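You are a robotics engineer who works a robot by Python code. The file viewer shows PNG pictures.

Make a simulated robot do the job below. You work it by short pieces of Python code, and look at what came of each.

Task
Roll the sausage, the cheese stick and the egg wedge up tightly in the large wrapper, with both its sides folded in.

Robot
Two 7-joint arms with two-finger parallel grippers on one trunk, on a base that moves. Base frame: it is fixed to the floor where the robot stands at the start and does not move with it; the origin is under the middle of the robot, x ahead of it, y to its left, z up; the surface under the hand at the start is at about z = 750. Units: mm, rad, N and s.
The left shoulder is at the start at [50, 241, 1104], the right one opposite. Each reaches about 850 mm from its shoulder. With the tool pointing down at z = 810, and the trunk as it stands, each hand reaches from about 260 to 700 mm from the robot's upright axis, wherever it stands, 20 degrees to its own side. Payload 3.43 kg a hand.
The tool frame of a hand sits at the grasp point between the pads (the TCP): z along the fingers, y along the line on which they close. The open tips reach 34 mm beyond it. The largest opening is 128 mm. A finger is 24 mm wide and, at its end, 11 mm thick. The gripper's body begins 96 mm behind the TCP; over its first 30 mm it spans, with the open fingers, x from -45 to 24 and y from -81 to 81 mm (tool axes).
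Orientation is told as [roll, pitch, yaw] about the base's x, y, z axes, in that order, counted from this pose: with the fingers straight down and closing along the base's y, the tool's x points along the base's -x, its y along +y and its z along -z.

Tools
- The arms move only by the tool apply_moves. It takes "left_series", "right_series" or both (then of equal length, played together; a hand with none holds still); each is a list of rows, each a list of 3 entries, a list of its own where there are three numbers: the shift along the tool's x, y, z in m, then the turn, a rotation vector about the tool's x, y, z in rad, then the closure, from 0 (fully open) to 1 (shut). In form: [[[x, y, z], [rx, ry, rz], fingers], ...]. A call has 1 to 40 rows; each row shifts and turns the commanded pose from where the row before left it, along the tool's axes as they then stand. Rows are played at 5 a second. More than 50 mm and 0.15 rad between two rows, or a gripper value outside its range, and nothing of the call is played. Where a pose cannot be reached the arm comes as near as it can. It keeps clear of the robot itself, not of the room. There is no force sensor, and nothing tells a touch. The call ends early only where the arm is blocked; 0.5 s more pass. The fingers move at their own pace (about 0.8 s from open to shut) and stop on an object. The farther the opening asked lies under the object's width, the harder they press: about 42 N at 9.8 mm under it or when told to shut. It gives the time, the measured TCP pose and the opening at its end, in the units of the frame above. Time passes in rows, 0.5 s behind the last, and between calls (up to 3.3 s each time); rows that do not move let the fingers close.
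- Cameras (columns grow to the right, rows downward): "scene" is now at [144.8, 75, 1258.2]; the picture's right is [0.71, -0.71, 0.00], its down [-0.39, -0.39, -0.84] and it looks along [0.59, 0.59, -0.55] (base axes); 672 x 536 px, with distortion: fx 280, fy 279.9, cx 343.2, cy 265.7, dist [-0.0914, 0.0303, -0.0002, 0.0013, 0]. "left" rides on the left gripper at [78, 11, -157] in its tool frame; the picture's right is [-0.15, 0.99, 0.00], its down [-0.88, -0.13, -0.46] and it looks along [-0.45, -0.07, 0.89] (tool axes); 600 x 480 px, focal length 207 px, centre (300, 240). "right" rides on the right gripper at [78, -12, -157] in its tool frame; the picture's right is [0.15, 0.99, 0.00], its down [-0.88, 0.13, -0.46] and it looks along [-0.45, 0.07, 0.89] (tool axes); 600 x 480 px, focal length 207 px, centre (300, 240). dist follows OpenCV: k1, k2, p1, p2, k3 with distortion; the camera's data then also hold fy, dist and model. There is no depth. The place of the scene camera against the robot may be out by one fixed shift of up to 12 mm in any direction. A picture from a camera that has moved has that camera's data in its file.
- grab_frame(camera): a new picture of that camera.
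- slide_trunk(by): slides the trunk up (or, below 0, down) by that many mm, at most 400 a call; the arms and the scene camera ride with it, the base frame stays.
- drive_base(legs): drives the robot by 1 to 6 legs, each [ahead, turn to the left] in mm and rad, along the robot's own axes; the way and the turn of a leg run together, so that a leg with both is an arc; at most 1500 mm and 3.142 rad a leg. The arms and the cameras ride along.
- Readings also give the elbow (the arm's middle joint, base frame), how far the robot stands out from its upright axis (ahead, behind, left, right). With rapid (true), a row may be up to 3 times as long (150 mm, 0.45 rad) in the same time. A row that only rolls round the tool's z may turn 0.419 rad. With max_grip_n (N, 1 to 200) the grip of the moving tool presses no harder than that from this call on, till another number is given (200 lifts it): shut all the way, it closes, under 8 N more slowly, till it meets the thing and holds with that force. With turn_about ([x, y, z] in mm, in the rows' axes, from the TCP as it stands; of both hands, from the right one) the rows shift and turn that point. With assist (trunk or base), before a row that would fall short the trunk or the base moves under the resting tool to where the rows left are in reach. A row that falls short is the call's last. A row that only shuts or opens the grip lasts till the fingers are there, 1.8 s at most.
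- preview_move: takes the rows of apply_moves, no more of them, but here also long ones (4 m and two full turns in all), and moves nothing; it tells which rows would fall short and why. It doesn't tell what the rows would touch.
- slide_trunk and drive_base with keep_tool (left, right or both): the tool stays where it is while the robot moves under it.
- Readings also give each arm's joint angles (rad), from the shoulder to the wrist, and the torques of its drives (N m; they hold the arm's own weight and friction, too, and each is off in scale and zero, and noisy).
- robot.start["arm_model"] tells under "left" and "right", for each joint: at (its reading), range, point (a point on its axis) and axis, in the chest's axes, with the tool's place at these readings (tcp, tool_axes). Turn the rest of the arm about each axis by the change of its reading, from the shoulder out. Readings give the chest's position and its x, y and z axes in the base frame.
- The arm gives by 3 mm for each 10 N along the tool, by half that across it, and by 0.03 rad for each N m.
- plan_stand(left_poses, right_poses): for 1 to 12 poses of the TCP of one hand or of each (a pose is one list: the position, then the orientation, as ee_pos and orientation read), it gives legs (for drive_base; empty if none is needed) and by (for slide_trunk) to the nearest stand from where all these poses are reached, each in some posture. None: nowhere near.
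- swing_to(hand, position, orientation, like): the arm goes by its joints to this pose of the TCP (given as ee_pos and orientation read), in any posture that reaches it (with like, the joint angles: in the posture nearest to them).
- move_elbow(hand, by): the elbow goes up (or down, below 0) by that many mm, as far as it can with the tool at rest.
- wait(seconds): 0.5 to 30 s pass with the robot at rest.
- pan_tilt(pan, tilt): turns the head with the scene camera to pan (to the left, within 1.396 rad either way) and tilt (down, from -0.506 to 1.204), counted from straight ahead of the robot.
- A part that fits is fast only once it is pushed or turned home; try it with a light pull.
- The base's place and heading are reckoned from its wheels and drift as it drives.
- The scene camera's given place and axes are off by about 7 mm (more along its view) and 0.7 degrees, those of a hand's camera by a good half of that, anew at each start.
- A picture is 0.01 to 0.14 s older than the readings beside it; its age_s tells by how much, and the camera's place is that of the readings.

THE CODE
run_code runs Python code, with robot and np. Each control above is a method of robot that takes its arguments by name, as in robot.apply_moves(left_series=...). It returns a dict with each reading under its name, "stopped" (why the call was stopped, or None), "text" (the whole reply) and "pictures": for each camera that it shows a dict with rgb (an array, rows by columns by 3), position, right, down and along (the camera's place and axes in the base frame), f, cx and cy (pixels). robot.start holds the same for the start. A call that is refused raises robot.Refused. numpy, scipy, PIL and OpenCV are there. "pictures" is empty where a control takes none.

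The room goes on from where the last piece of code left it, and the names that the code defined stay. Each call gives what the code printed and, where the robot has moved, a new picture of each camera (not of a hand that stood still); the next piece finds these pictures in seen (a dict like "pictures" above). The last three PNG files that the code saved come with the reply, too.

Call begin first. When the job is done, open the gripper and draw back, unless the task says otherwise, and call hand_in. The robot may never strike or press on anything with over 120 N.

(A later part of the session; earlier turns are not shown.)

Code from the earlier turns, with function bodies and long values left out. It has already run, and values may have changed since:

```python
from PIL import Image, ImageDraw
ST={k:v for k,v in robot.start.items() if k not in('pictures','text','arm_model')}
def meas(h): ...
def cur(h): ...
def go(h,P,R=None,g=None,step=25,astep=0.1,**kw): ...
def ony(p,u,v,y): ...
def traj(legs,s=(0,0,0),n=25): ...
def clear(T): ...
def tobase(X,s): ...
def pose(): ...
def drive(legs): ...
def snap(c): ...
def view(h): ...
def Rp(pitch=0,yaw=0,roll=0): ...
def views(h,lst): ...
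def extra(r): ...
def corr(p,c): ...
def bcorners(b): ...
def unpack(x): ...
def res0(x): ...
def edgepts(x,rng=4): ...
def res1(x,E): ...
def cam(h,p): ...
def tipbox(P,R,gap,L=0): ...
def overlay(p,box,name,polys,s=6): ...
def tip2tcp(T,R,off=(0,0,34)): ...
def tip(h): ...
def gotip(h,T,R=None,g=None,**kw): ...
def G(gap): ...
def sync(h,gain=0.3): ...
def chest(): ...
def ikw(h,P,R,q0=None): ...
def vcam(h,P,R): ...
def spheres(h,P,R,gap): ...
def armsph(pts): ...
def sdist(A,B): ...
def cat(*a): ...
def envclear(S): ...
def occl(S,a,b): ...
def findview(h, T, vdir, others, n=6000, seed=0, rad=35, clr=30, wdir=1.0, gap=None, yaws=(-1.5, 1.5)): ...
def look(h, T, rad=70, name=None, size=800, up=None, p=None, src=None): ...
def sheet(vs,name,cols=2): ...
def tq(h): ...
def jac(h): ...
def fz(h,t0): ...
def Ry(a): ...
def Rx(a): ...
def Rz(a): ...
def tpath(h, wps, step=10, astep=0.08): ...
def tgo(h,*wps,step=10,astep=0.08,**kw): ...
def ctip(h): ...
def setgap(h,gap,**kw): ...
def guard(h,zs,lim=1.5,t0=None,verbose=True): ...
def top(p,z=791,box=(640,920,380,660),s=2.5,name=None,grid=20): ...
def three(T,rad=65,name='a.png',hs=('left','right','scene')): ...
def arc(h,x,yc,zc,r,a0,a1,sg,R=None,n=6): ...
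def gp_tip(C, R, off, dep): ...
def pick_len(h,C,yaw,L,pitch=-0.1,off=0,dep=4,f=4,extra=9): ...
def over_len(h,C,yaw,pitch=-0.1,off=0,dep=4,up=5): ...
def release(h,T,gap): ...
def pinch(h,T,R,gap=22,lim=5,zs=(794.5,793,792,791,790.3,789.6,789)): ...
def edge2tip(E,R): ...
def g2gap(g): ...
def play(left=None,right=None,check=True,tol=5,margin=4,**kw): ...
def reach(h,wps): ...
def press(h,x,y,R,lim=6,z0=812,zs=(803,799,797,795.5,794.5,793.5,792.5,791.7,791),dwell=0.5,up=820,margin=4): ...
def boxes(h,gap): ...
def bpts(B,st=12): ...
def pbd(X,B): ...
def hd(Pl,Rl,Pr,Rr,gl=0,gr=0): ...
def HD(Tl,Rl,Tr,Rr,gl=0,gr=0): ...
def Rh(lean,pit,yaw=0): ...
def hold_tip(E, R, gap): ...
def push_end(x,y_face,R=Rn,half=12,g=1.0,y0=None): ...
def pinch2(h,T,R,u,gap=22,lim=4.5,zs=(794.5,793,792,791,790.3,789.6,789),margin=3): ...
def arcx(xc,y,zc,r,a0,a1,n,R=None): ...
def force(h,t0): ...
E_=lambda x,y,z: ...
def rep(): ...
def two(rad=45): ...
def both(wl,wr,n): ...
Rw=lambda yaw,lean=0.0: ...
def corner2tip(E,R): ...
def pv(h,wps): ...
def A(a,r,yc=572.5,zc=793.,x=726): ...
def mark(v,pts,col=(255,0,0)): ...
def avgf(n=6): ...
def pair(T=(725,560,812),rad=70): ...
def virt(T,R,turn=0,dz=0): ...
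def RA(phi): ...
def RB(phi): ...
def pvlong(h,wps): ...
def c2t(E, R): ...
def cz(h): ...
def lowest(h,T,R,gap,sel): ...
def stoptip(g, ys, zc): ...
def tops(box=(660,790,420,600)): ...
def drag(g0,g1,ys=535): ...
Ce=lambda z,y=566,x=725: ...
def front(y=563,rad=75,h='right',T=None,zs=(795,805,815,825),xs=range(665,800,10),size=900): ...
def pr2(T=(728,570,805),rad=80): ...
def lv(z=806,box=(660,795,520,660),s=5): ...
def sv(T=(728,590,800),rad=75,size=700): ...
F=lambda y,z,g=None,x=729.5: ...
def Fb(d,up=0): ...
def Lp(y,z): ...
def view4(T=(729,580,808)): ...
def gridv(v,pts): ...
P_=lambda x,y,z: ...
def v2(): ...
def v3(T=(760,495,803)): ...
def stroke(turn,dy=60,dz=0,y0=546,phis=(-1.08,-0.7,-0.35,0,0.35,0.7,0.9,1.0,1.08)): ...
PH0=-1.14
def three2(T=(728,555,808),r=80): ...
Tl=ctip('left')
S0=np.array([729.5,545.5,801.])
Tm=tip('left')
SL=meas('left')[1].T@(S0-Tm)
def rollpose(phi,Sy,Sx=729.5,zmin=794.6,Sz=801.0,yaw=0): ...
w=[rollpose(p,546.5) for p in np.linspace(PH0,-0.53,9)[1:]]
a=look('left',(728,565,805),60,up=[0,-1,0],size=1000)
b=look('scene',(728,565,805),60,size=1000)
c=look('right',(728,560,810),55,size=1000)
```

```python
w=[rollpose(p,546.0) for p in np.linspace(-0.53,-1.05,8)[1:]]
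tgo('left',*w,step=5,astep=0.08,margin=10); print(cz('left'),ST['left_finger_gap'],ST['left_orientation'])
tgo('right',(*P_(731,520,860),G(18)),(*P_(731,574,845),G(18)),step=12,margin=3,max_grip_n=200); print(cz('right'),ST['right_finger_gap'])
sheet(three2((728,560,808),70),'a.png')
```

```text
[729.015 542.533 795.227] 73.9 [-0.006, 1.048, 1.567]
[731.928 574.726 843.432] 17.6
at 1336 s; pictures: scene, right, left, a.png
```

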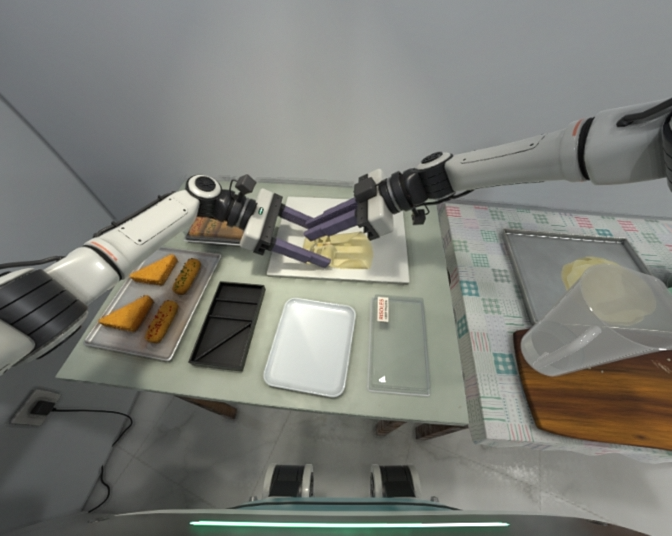

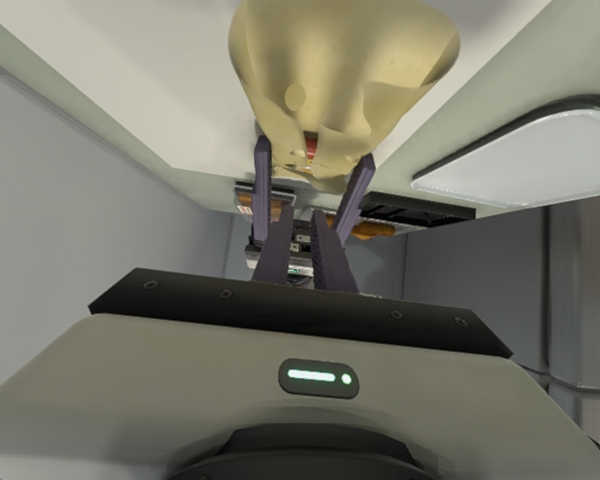

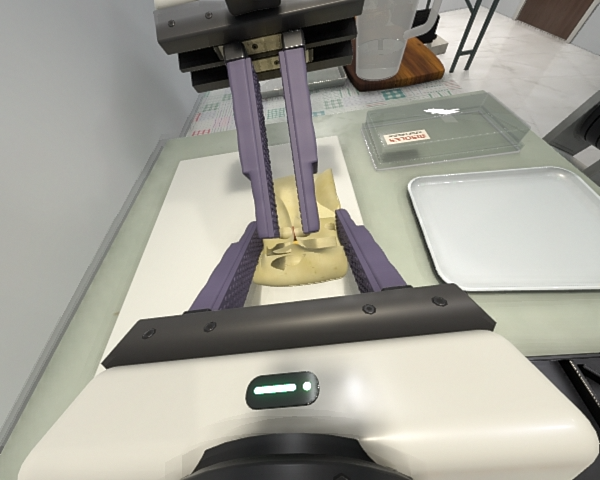

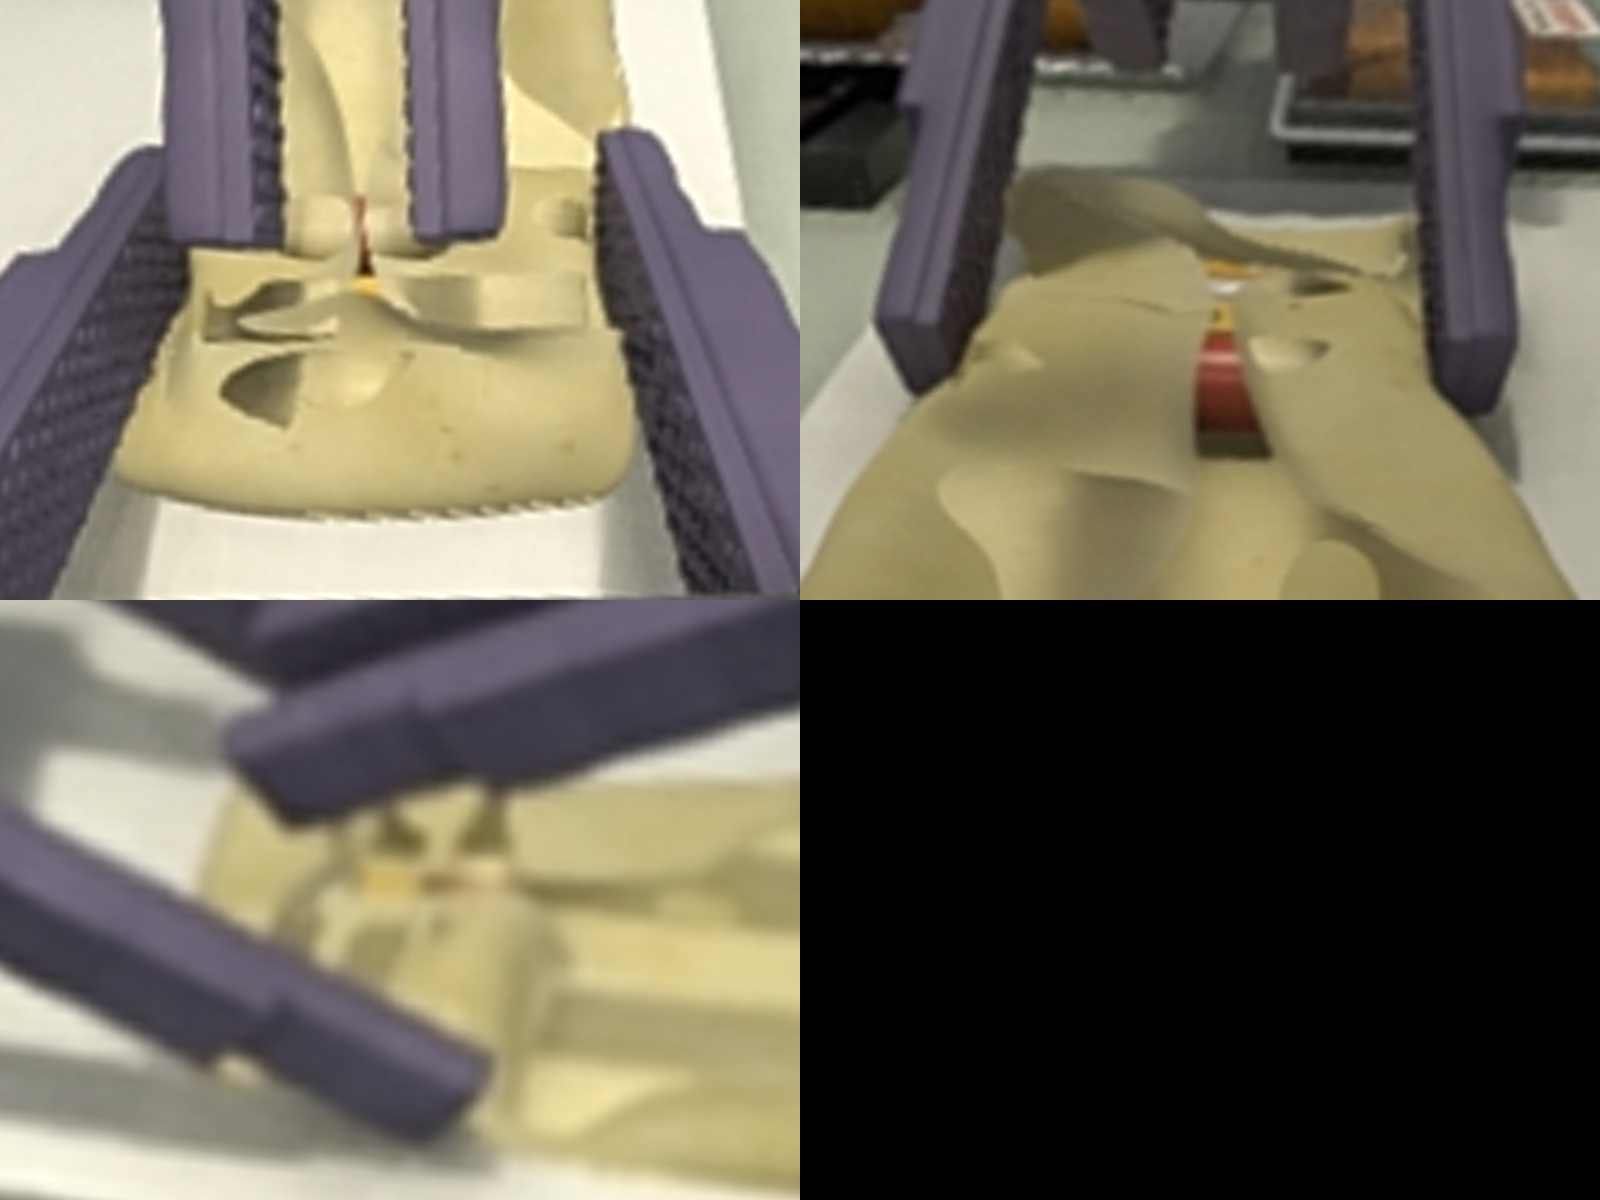

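```python
tgo('right',P_(731,500,850),step=12,margin=3)
p=cam('left',snap('left')); print(p['position'])
top(p,806,(665,795,500,620),6,None,10).save('b.png')
sheet(three2((728,565,808),65),'a.png')
```

```text
[717.549 664.547 975.118]
at 1338 s; pictures: scene, right, b.png, a.png
```

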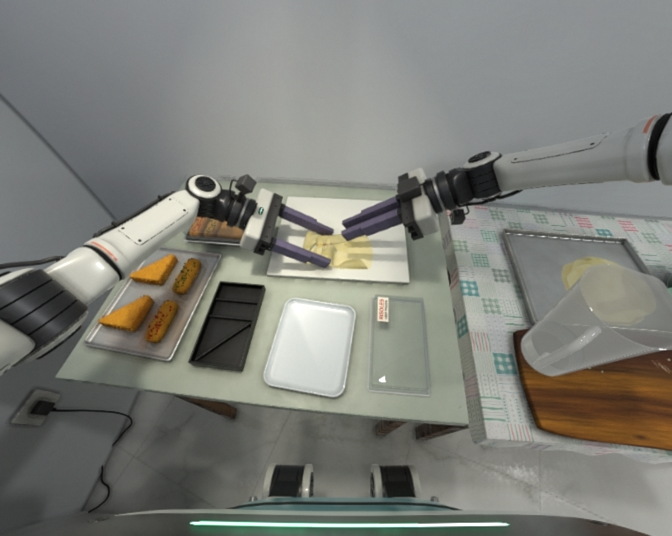

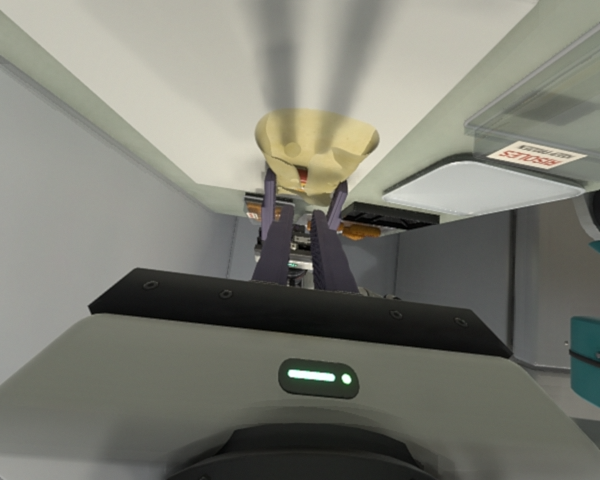

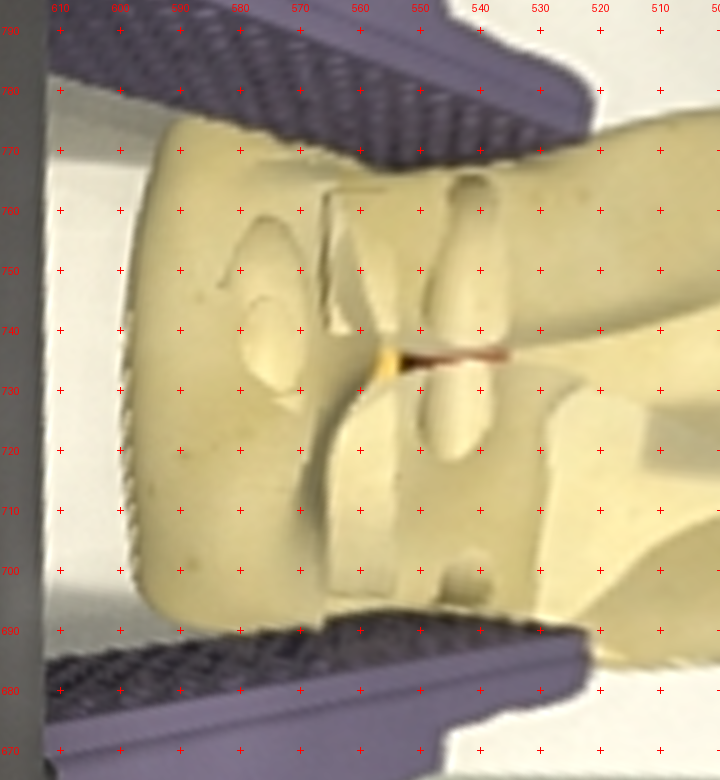

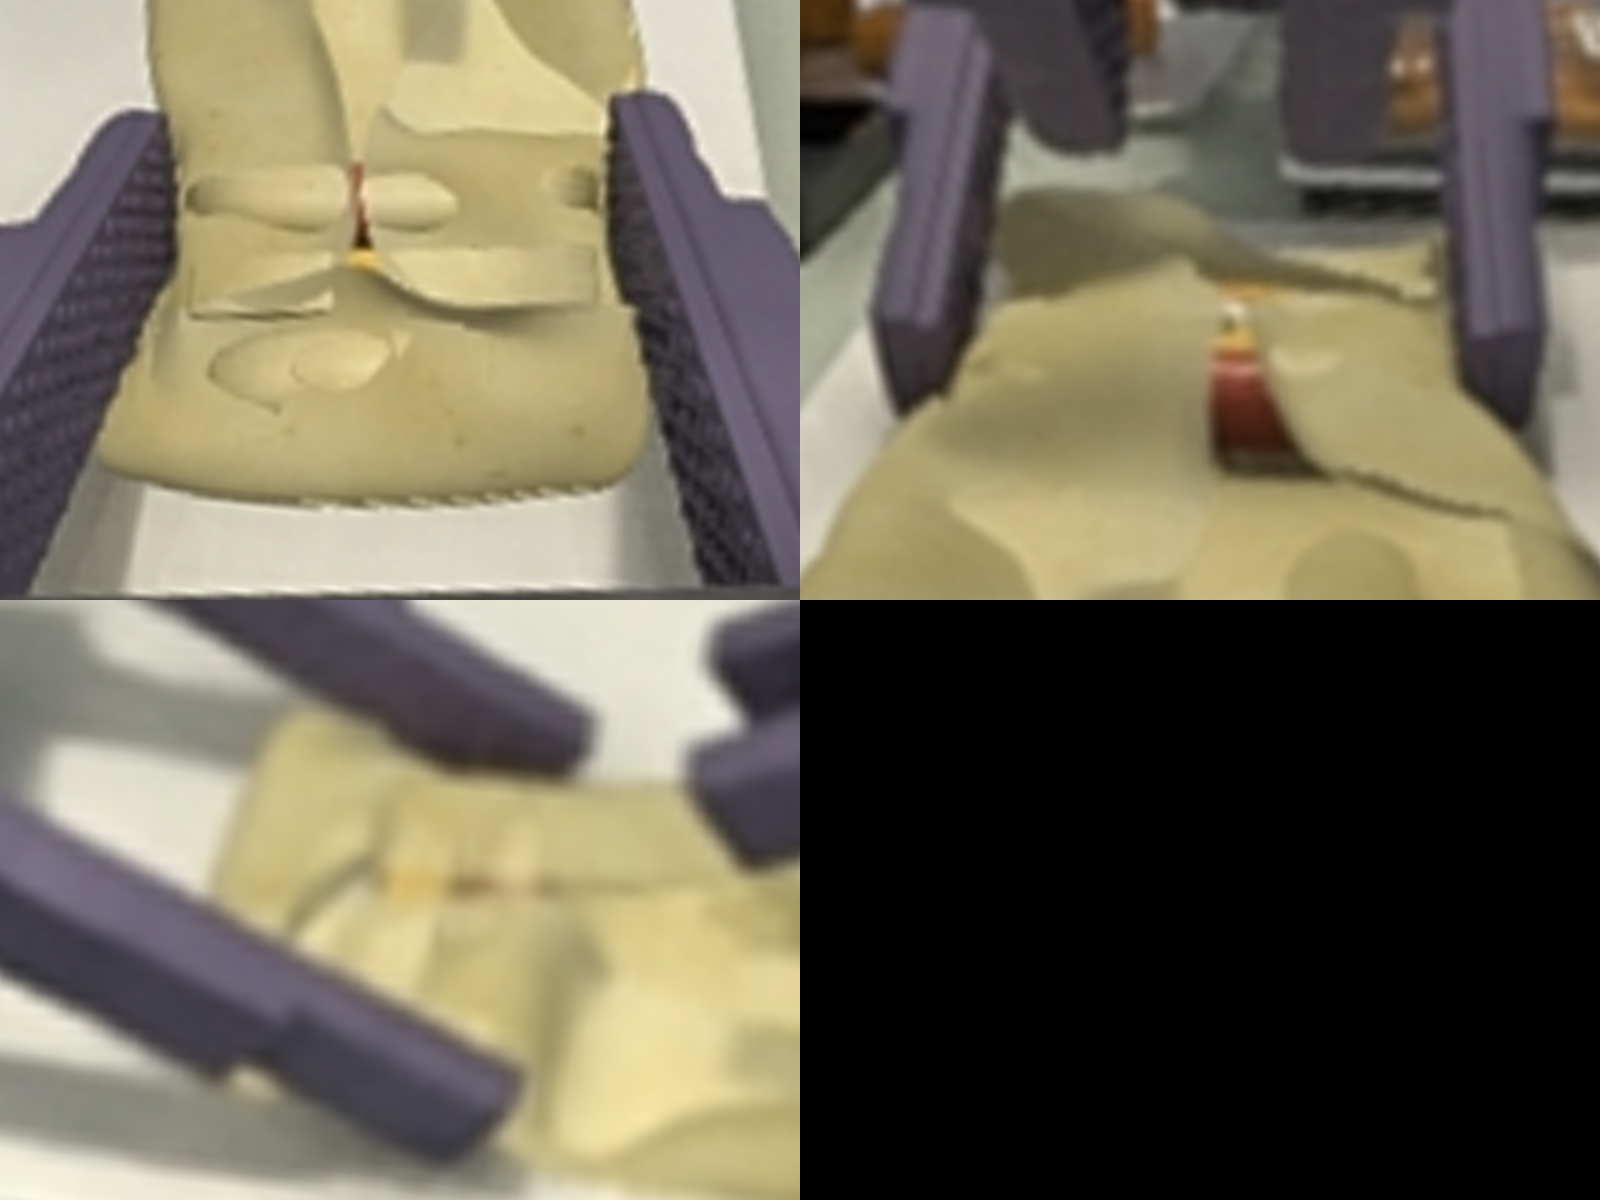

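```python
tgo('right',(*P_(730,540,848),G(6)),(*P_(730,586,842),G(6)),step=12,margin=3,max_grip_n=200)
tgo('right',P_(730,584,824),P_(730,579,816),P_(730,576,813),step=3,margin=3); print(cz('right'),ST['right_finger_gap'])
sheet(three2((728,570,808),65),'a.png')
```

```text
[730.495 575.526 811.632] 5.4
at 1343 s; pictures: scene, right, a.png
```

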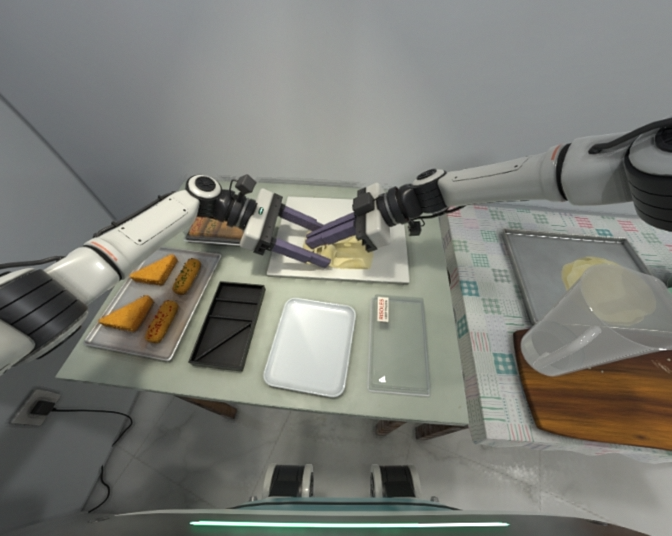

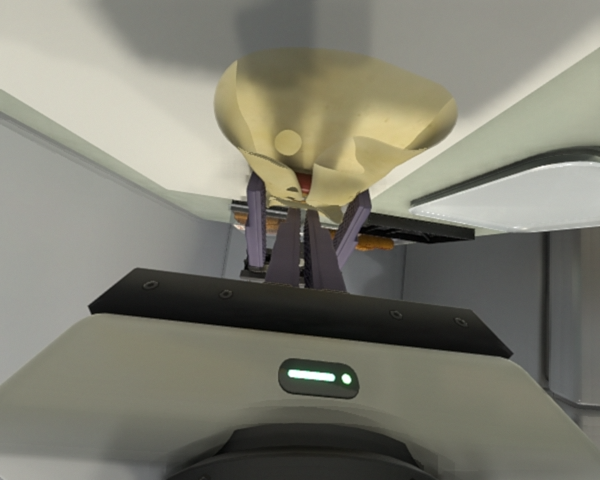

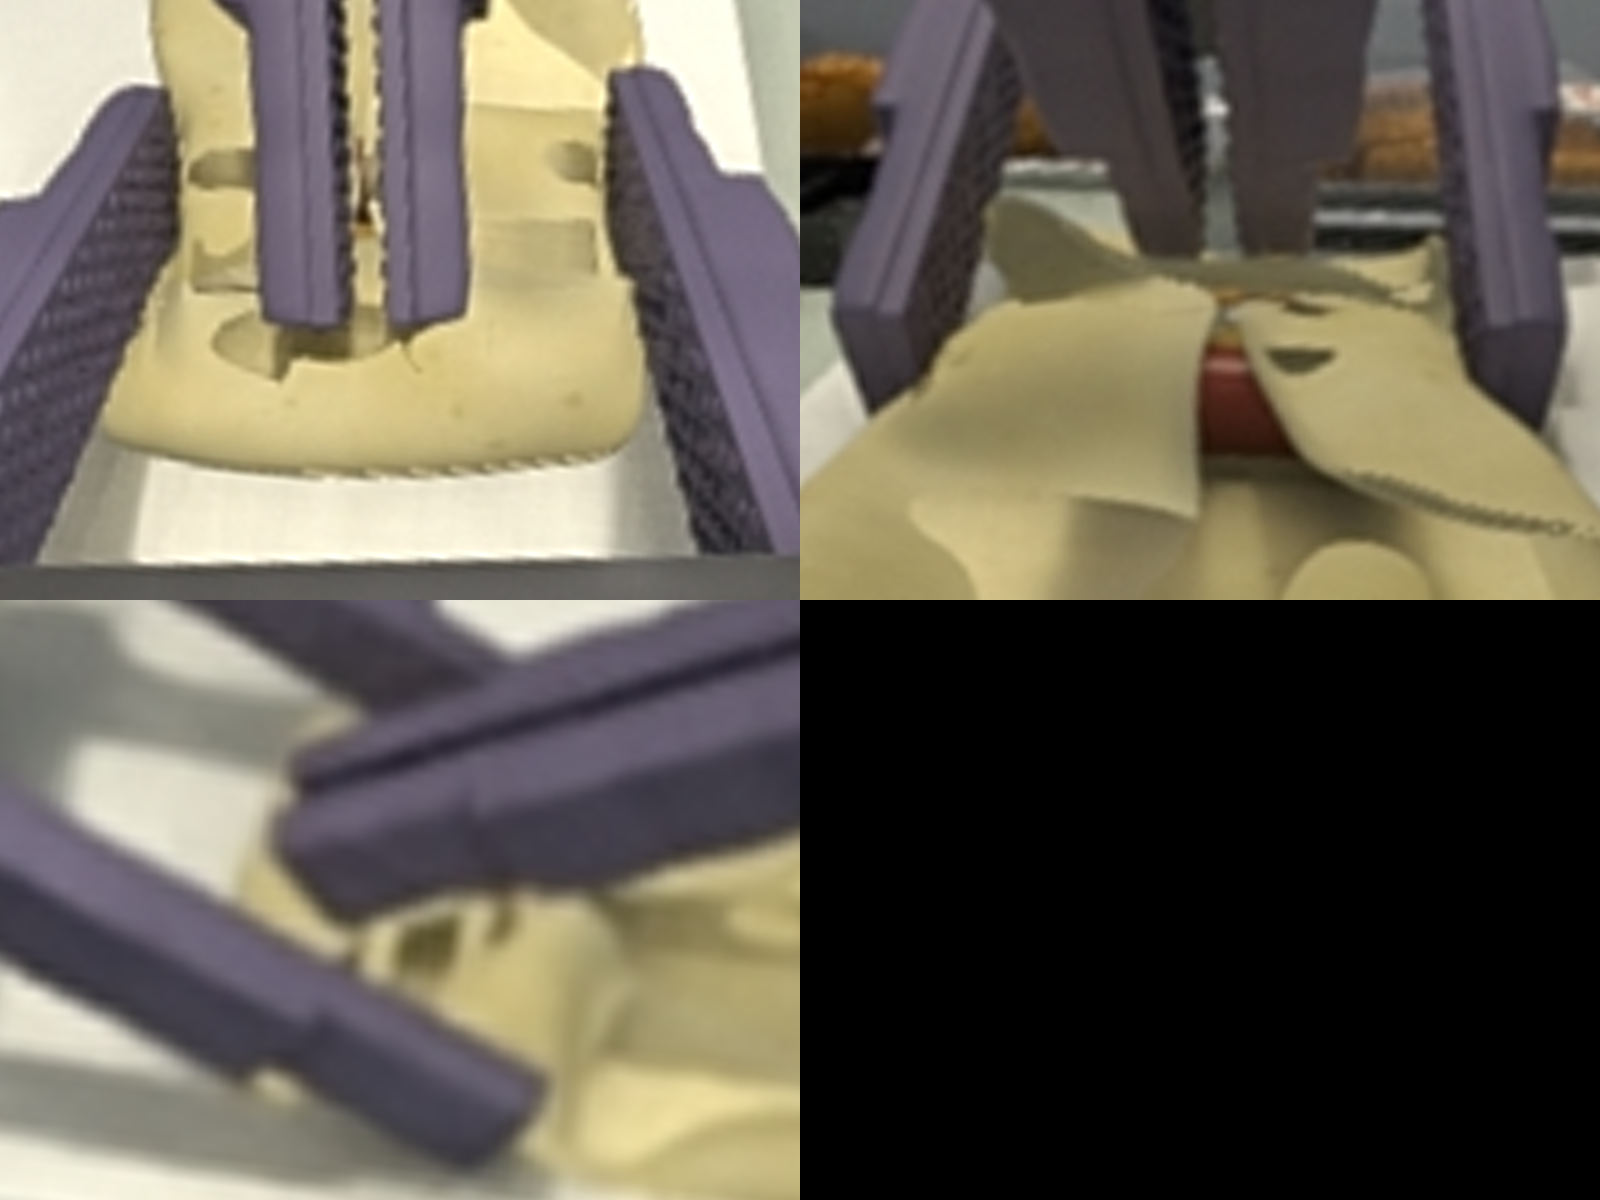

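```python
t0=tq('right')
for z in (811,809.5,808.3,807.3,806.5):
    tgo('right',P_(730,578,z),step=3,margin=2,check=False,tol=8); f=fz('right',t0); print(z,cz('right'),round(f,1))
    if f>1.2: break
zc=z
ims=three2((728,570,808),65)[:2]
tgo('right',P_(730,570,zc+0.3),step=1.5,margin=2,check=False,tol=8); print(cz('right'),force('right',t0))
ims+=three2((728,570,808),65)[:2]
sheet(ims,'a.png')
```

```text
811 [730.872 578.326 808.632] -0.8
809.5 [731.44  578.926 808.032] -0.8
808.3 [730.74  578.426 807.632] -1.2
807.3 [731.94  577.926 806.832] -0.1
806.5 [731.84  578.126 806.332] 0.9
[731.883 570.697 806.965] [ 0.4 -0.4 -2.7]
at 1347 s; pictures: scene, right, a.png
```

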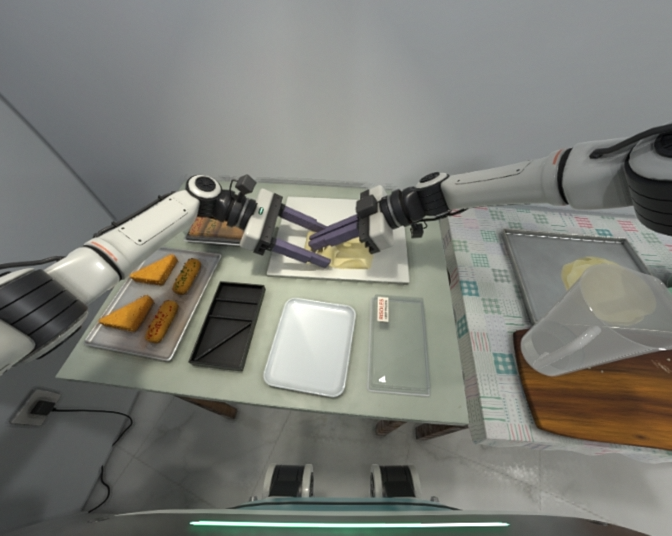

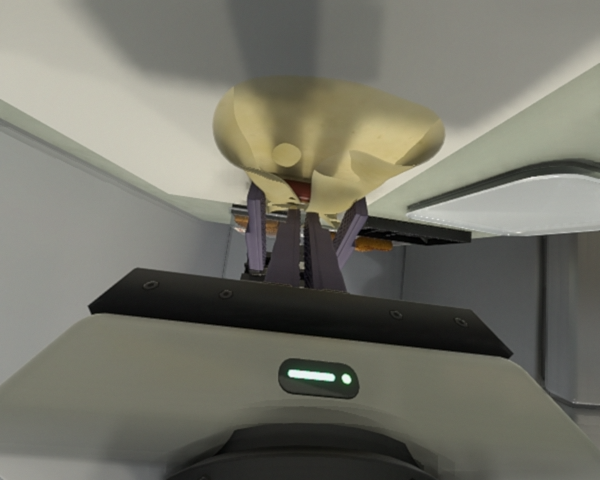

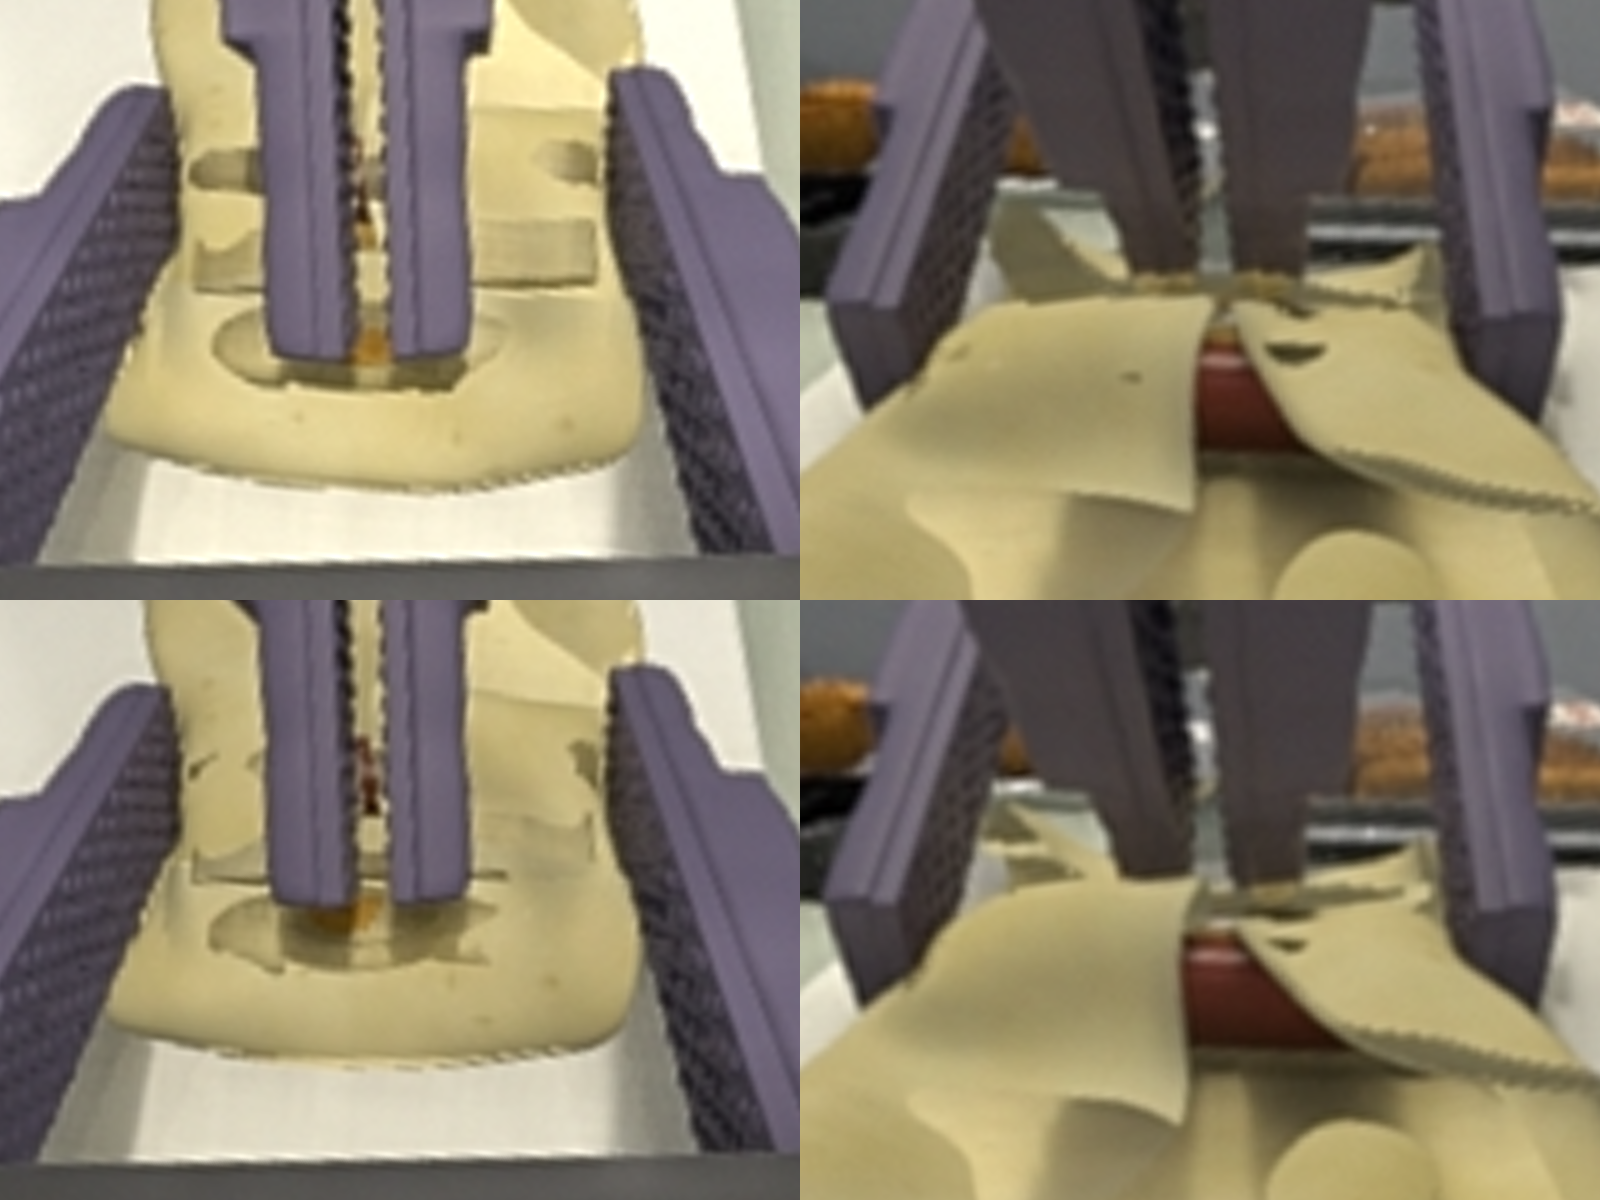

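```python
tgo('right',P_(730,567,807.6),P_(730,560,807.9),step=1.5,margin=2,check=False,tol=8); print(cz('right'),force('right',t0),fz('right',t0))
ims=three2((728,570,808),65)
sheet(ims,'a.png')
top(cam('left',snap('left')),803,(665,795,500,620),6,None,10).save('b.png')
```

```text
[730.896 561.455 808.654] [-0.2 -0.2  0.1] 0.03138802583244703
at 1349 s; pictures: scene, right, a.png, b.png
```

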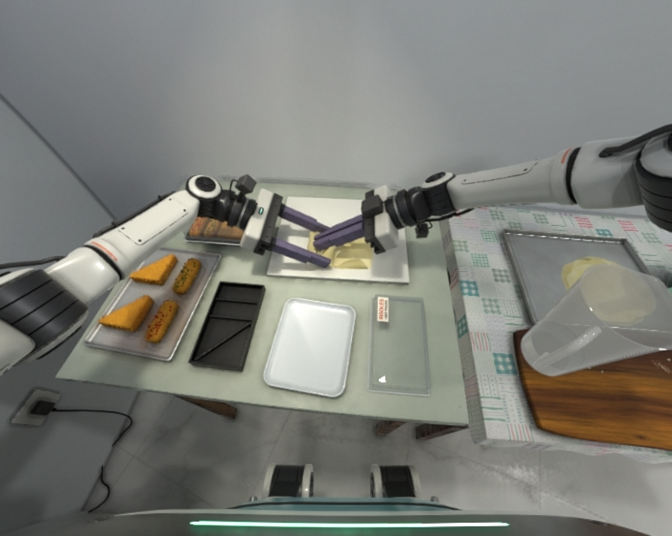

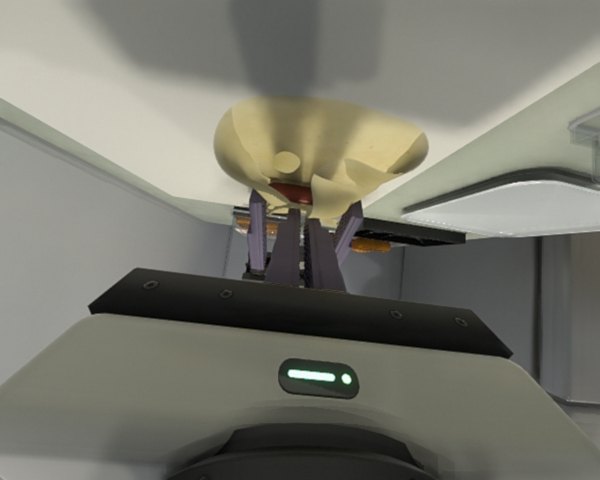

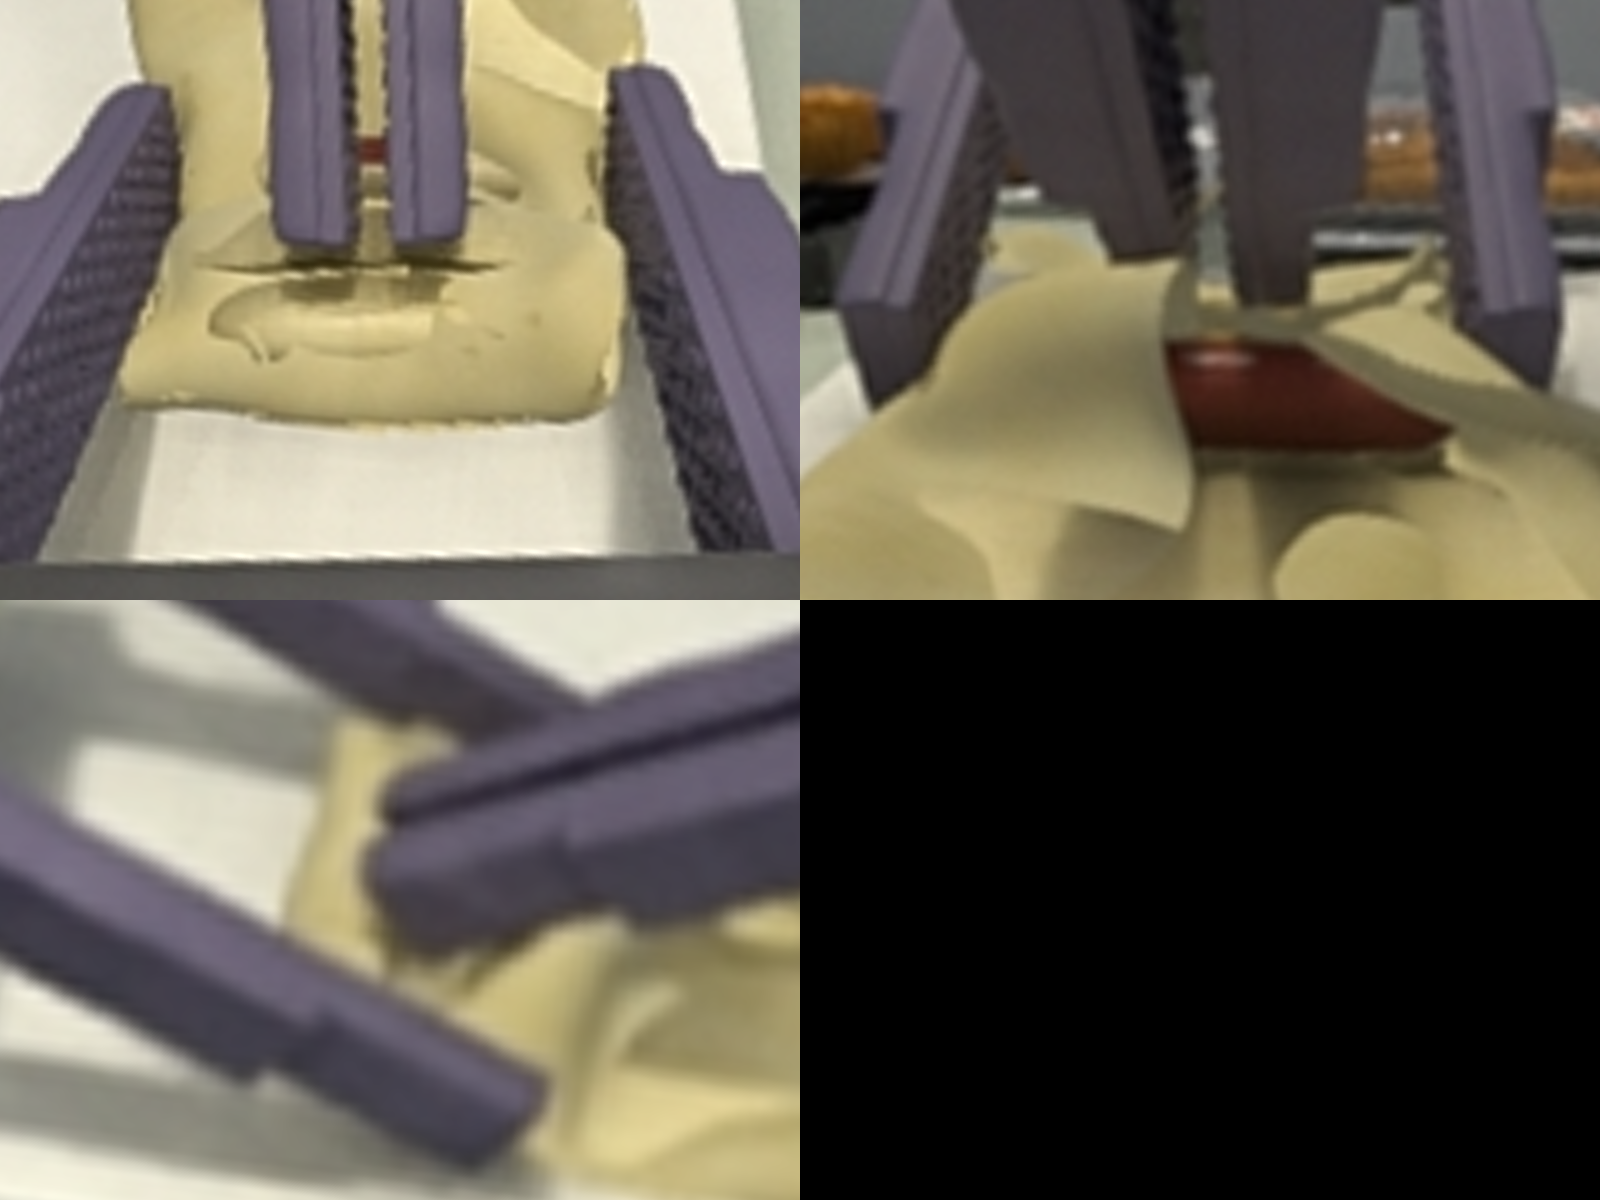

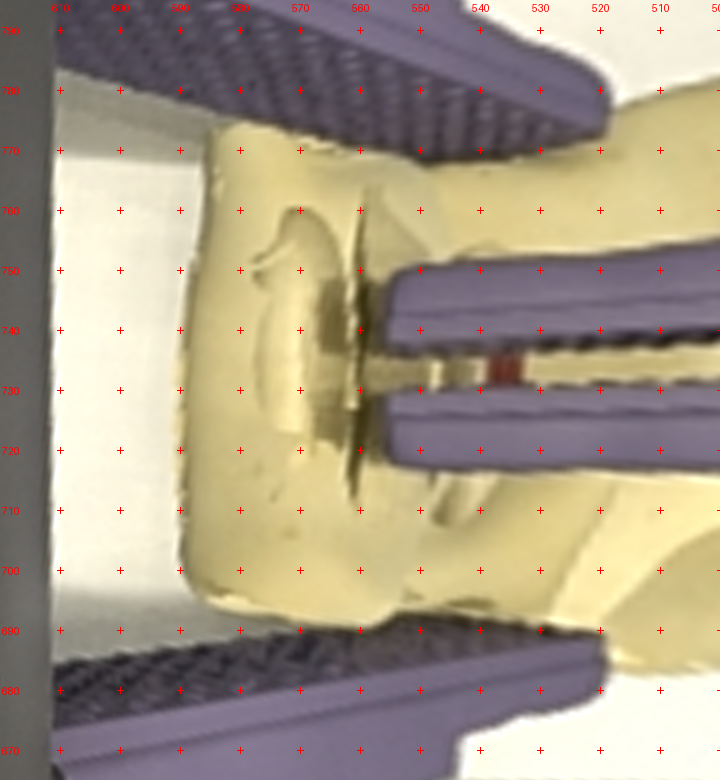

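```python
tgo('right',P_(730,560,807.2),step=1.5,margin=2,check=False,tol=8); print(cz('right'),fz('right',t0))
for g in (80,88,100):
    go('left',None,None,G(g),check=False,margin=-10,max_grip_n=200)
Rg=RB(-1.1)
tgo('left',(c2t([731.5,560,798],Rg),Rg),(c2t([732,573,797],Rg),Rg),(c2t([732,573,794.2],Rg),Rg),step=4,astep=0.04,margin=2); print(cz('left'),ST['left_finger_gap'],ST['left_orientation'])
print(lowest('left',ctip('left'),Rg,100,lambda X:(X[:,0]>735)&(X[:,1]>700)))
sheet(three2((728,560,806),75),'a.png')
top(cam('left',snap('left')),803,(665,795,500,620),6,None,10).save('b.png')
```

```text
[730.706 561.812 808.599] 1.2129502938615715
[732.037 572.247 795.484] 99.8 [0.002, 1.096, 1.571]
[813.    703.826 823.758]
at 1354 s; pictures: scene, left, a.png, b.png
```

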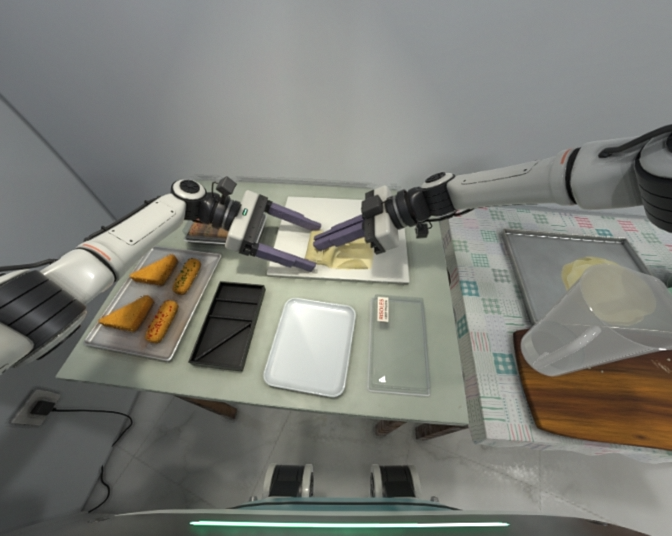

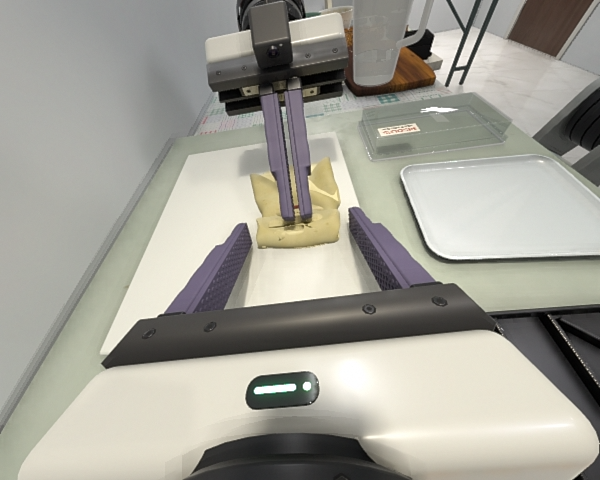

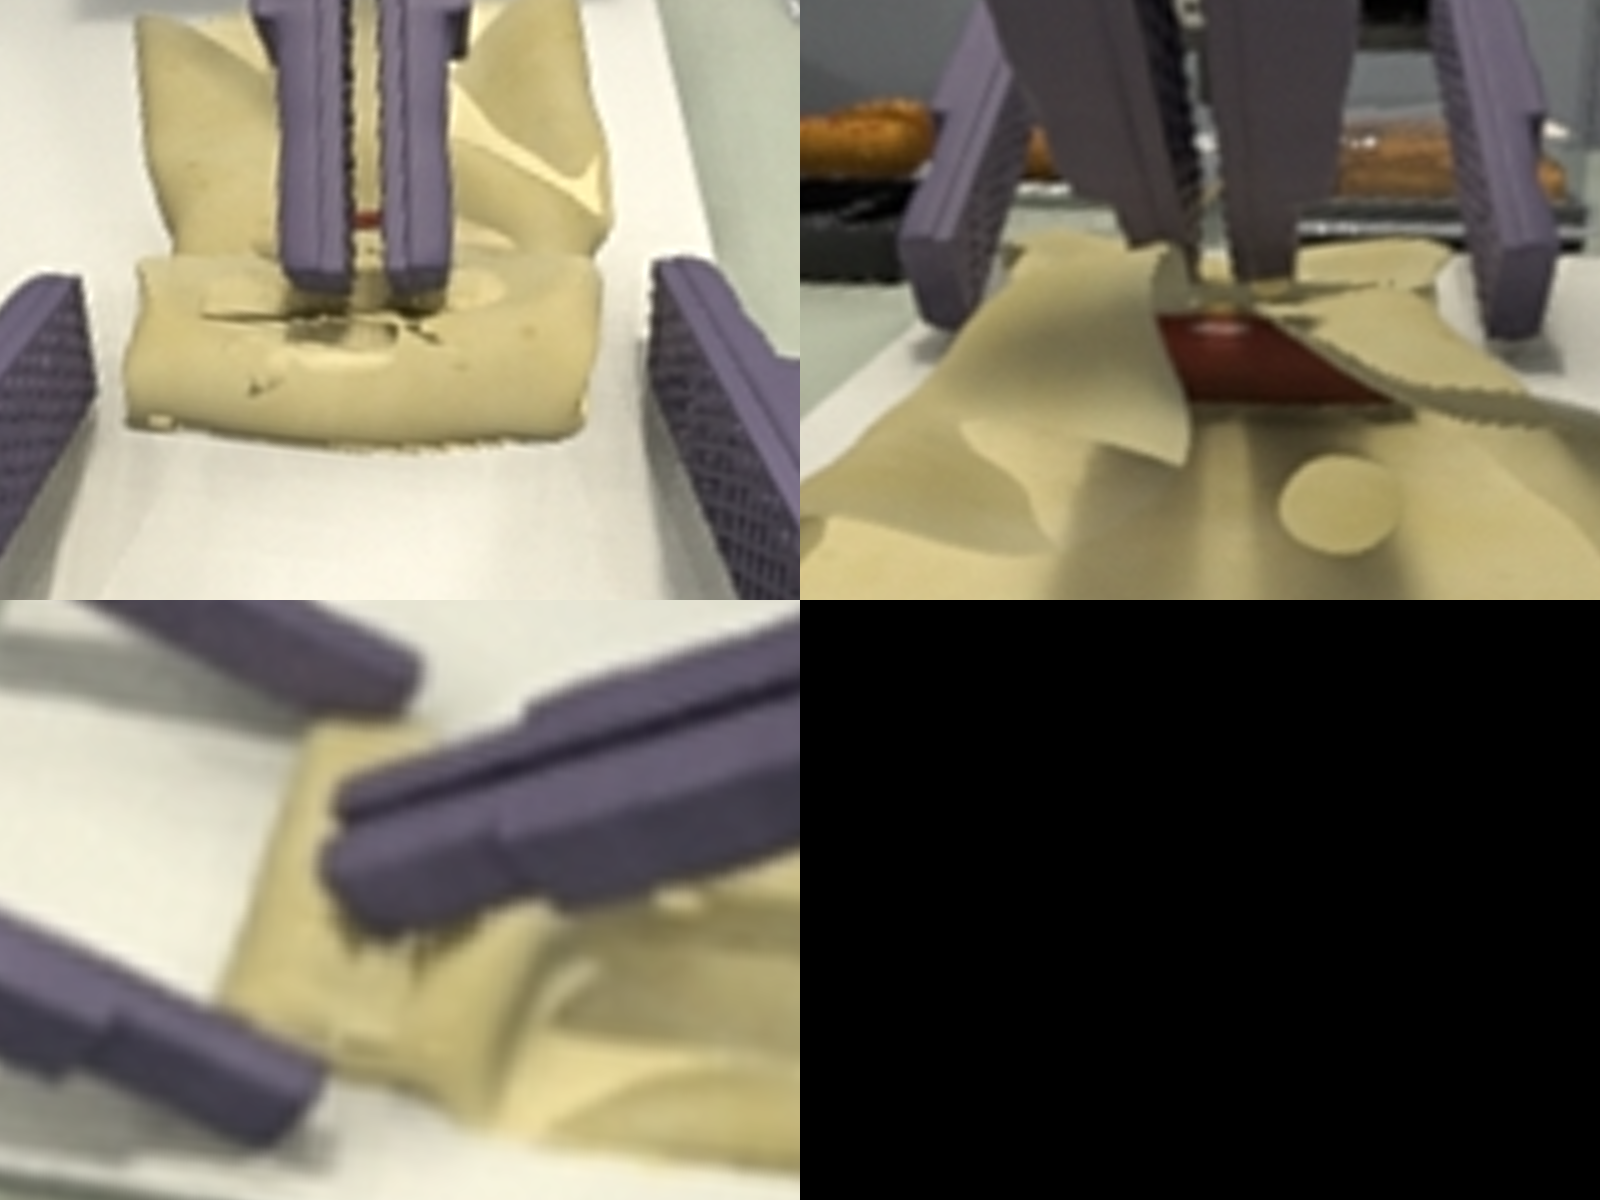

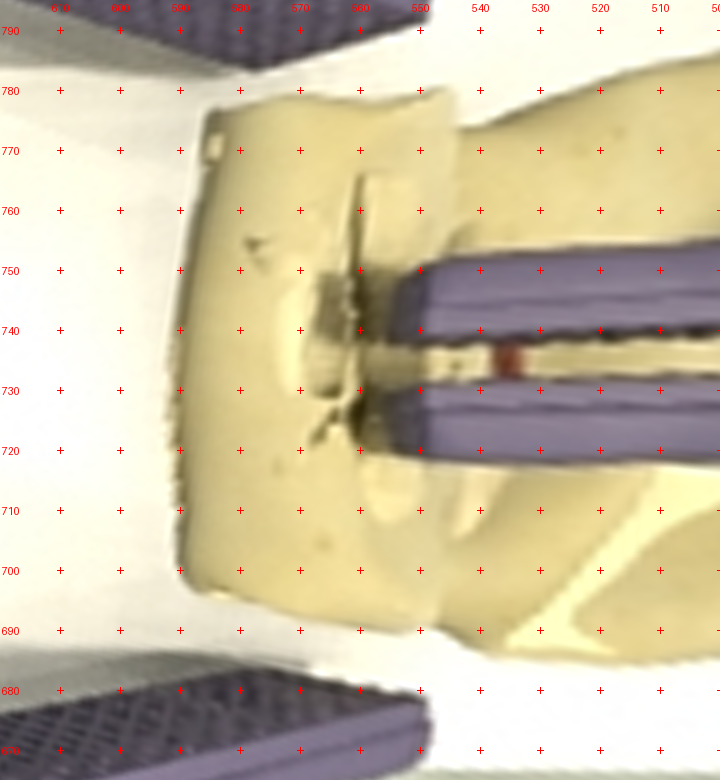

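```python
tgo('left',(c2t([732,571.3,793.6],Rg),Rg),step=2,margin=2,check=False); print(cz('left'))
ims=[]
for g in (84,74,66):
    go('left',None,None,G(g),check=False,margin=-10,max_grip_n=3); print(g,ST['left_finger_gap'],cz('left'))
    if g<80: ims+=three2((728,560,806),70)[:2]
sheet(ims,'a.png')
```

```text
[731.305 571.547 794.284]
84 86.3 [731.451 571.02  794.409]
74 72.6 [730.835 570.495 794.134]
66 63.6 [730.871 570.768 793.958]
at 1361 s; pictures: scene, left, a.png
```

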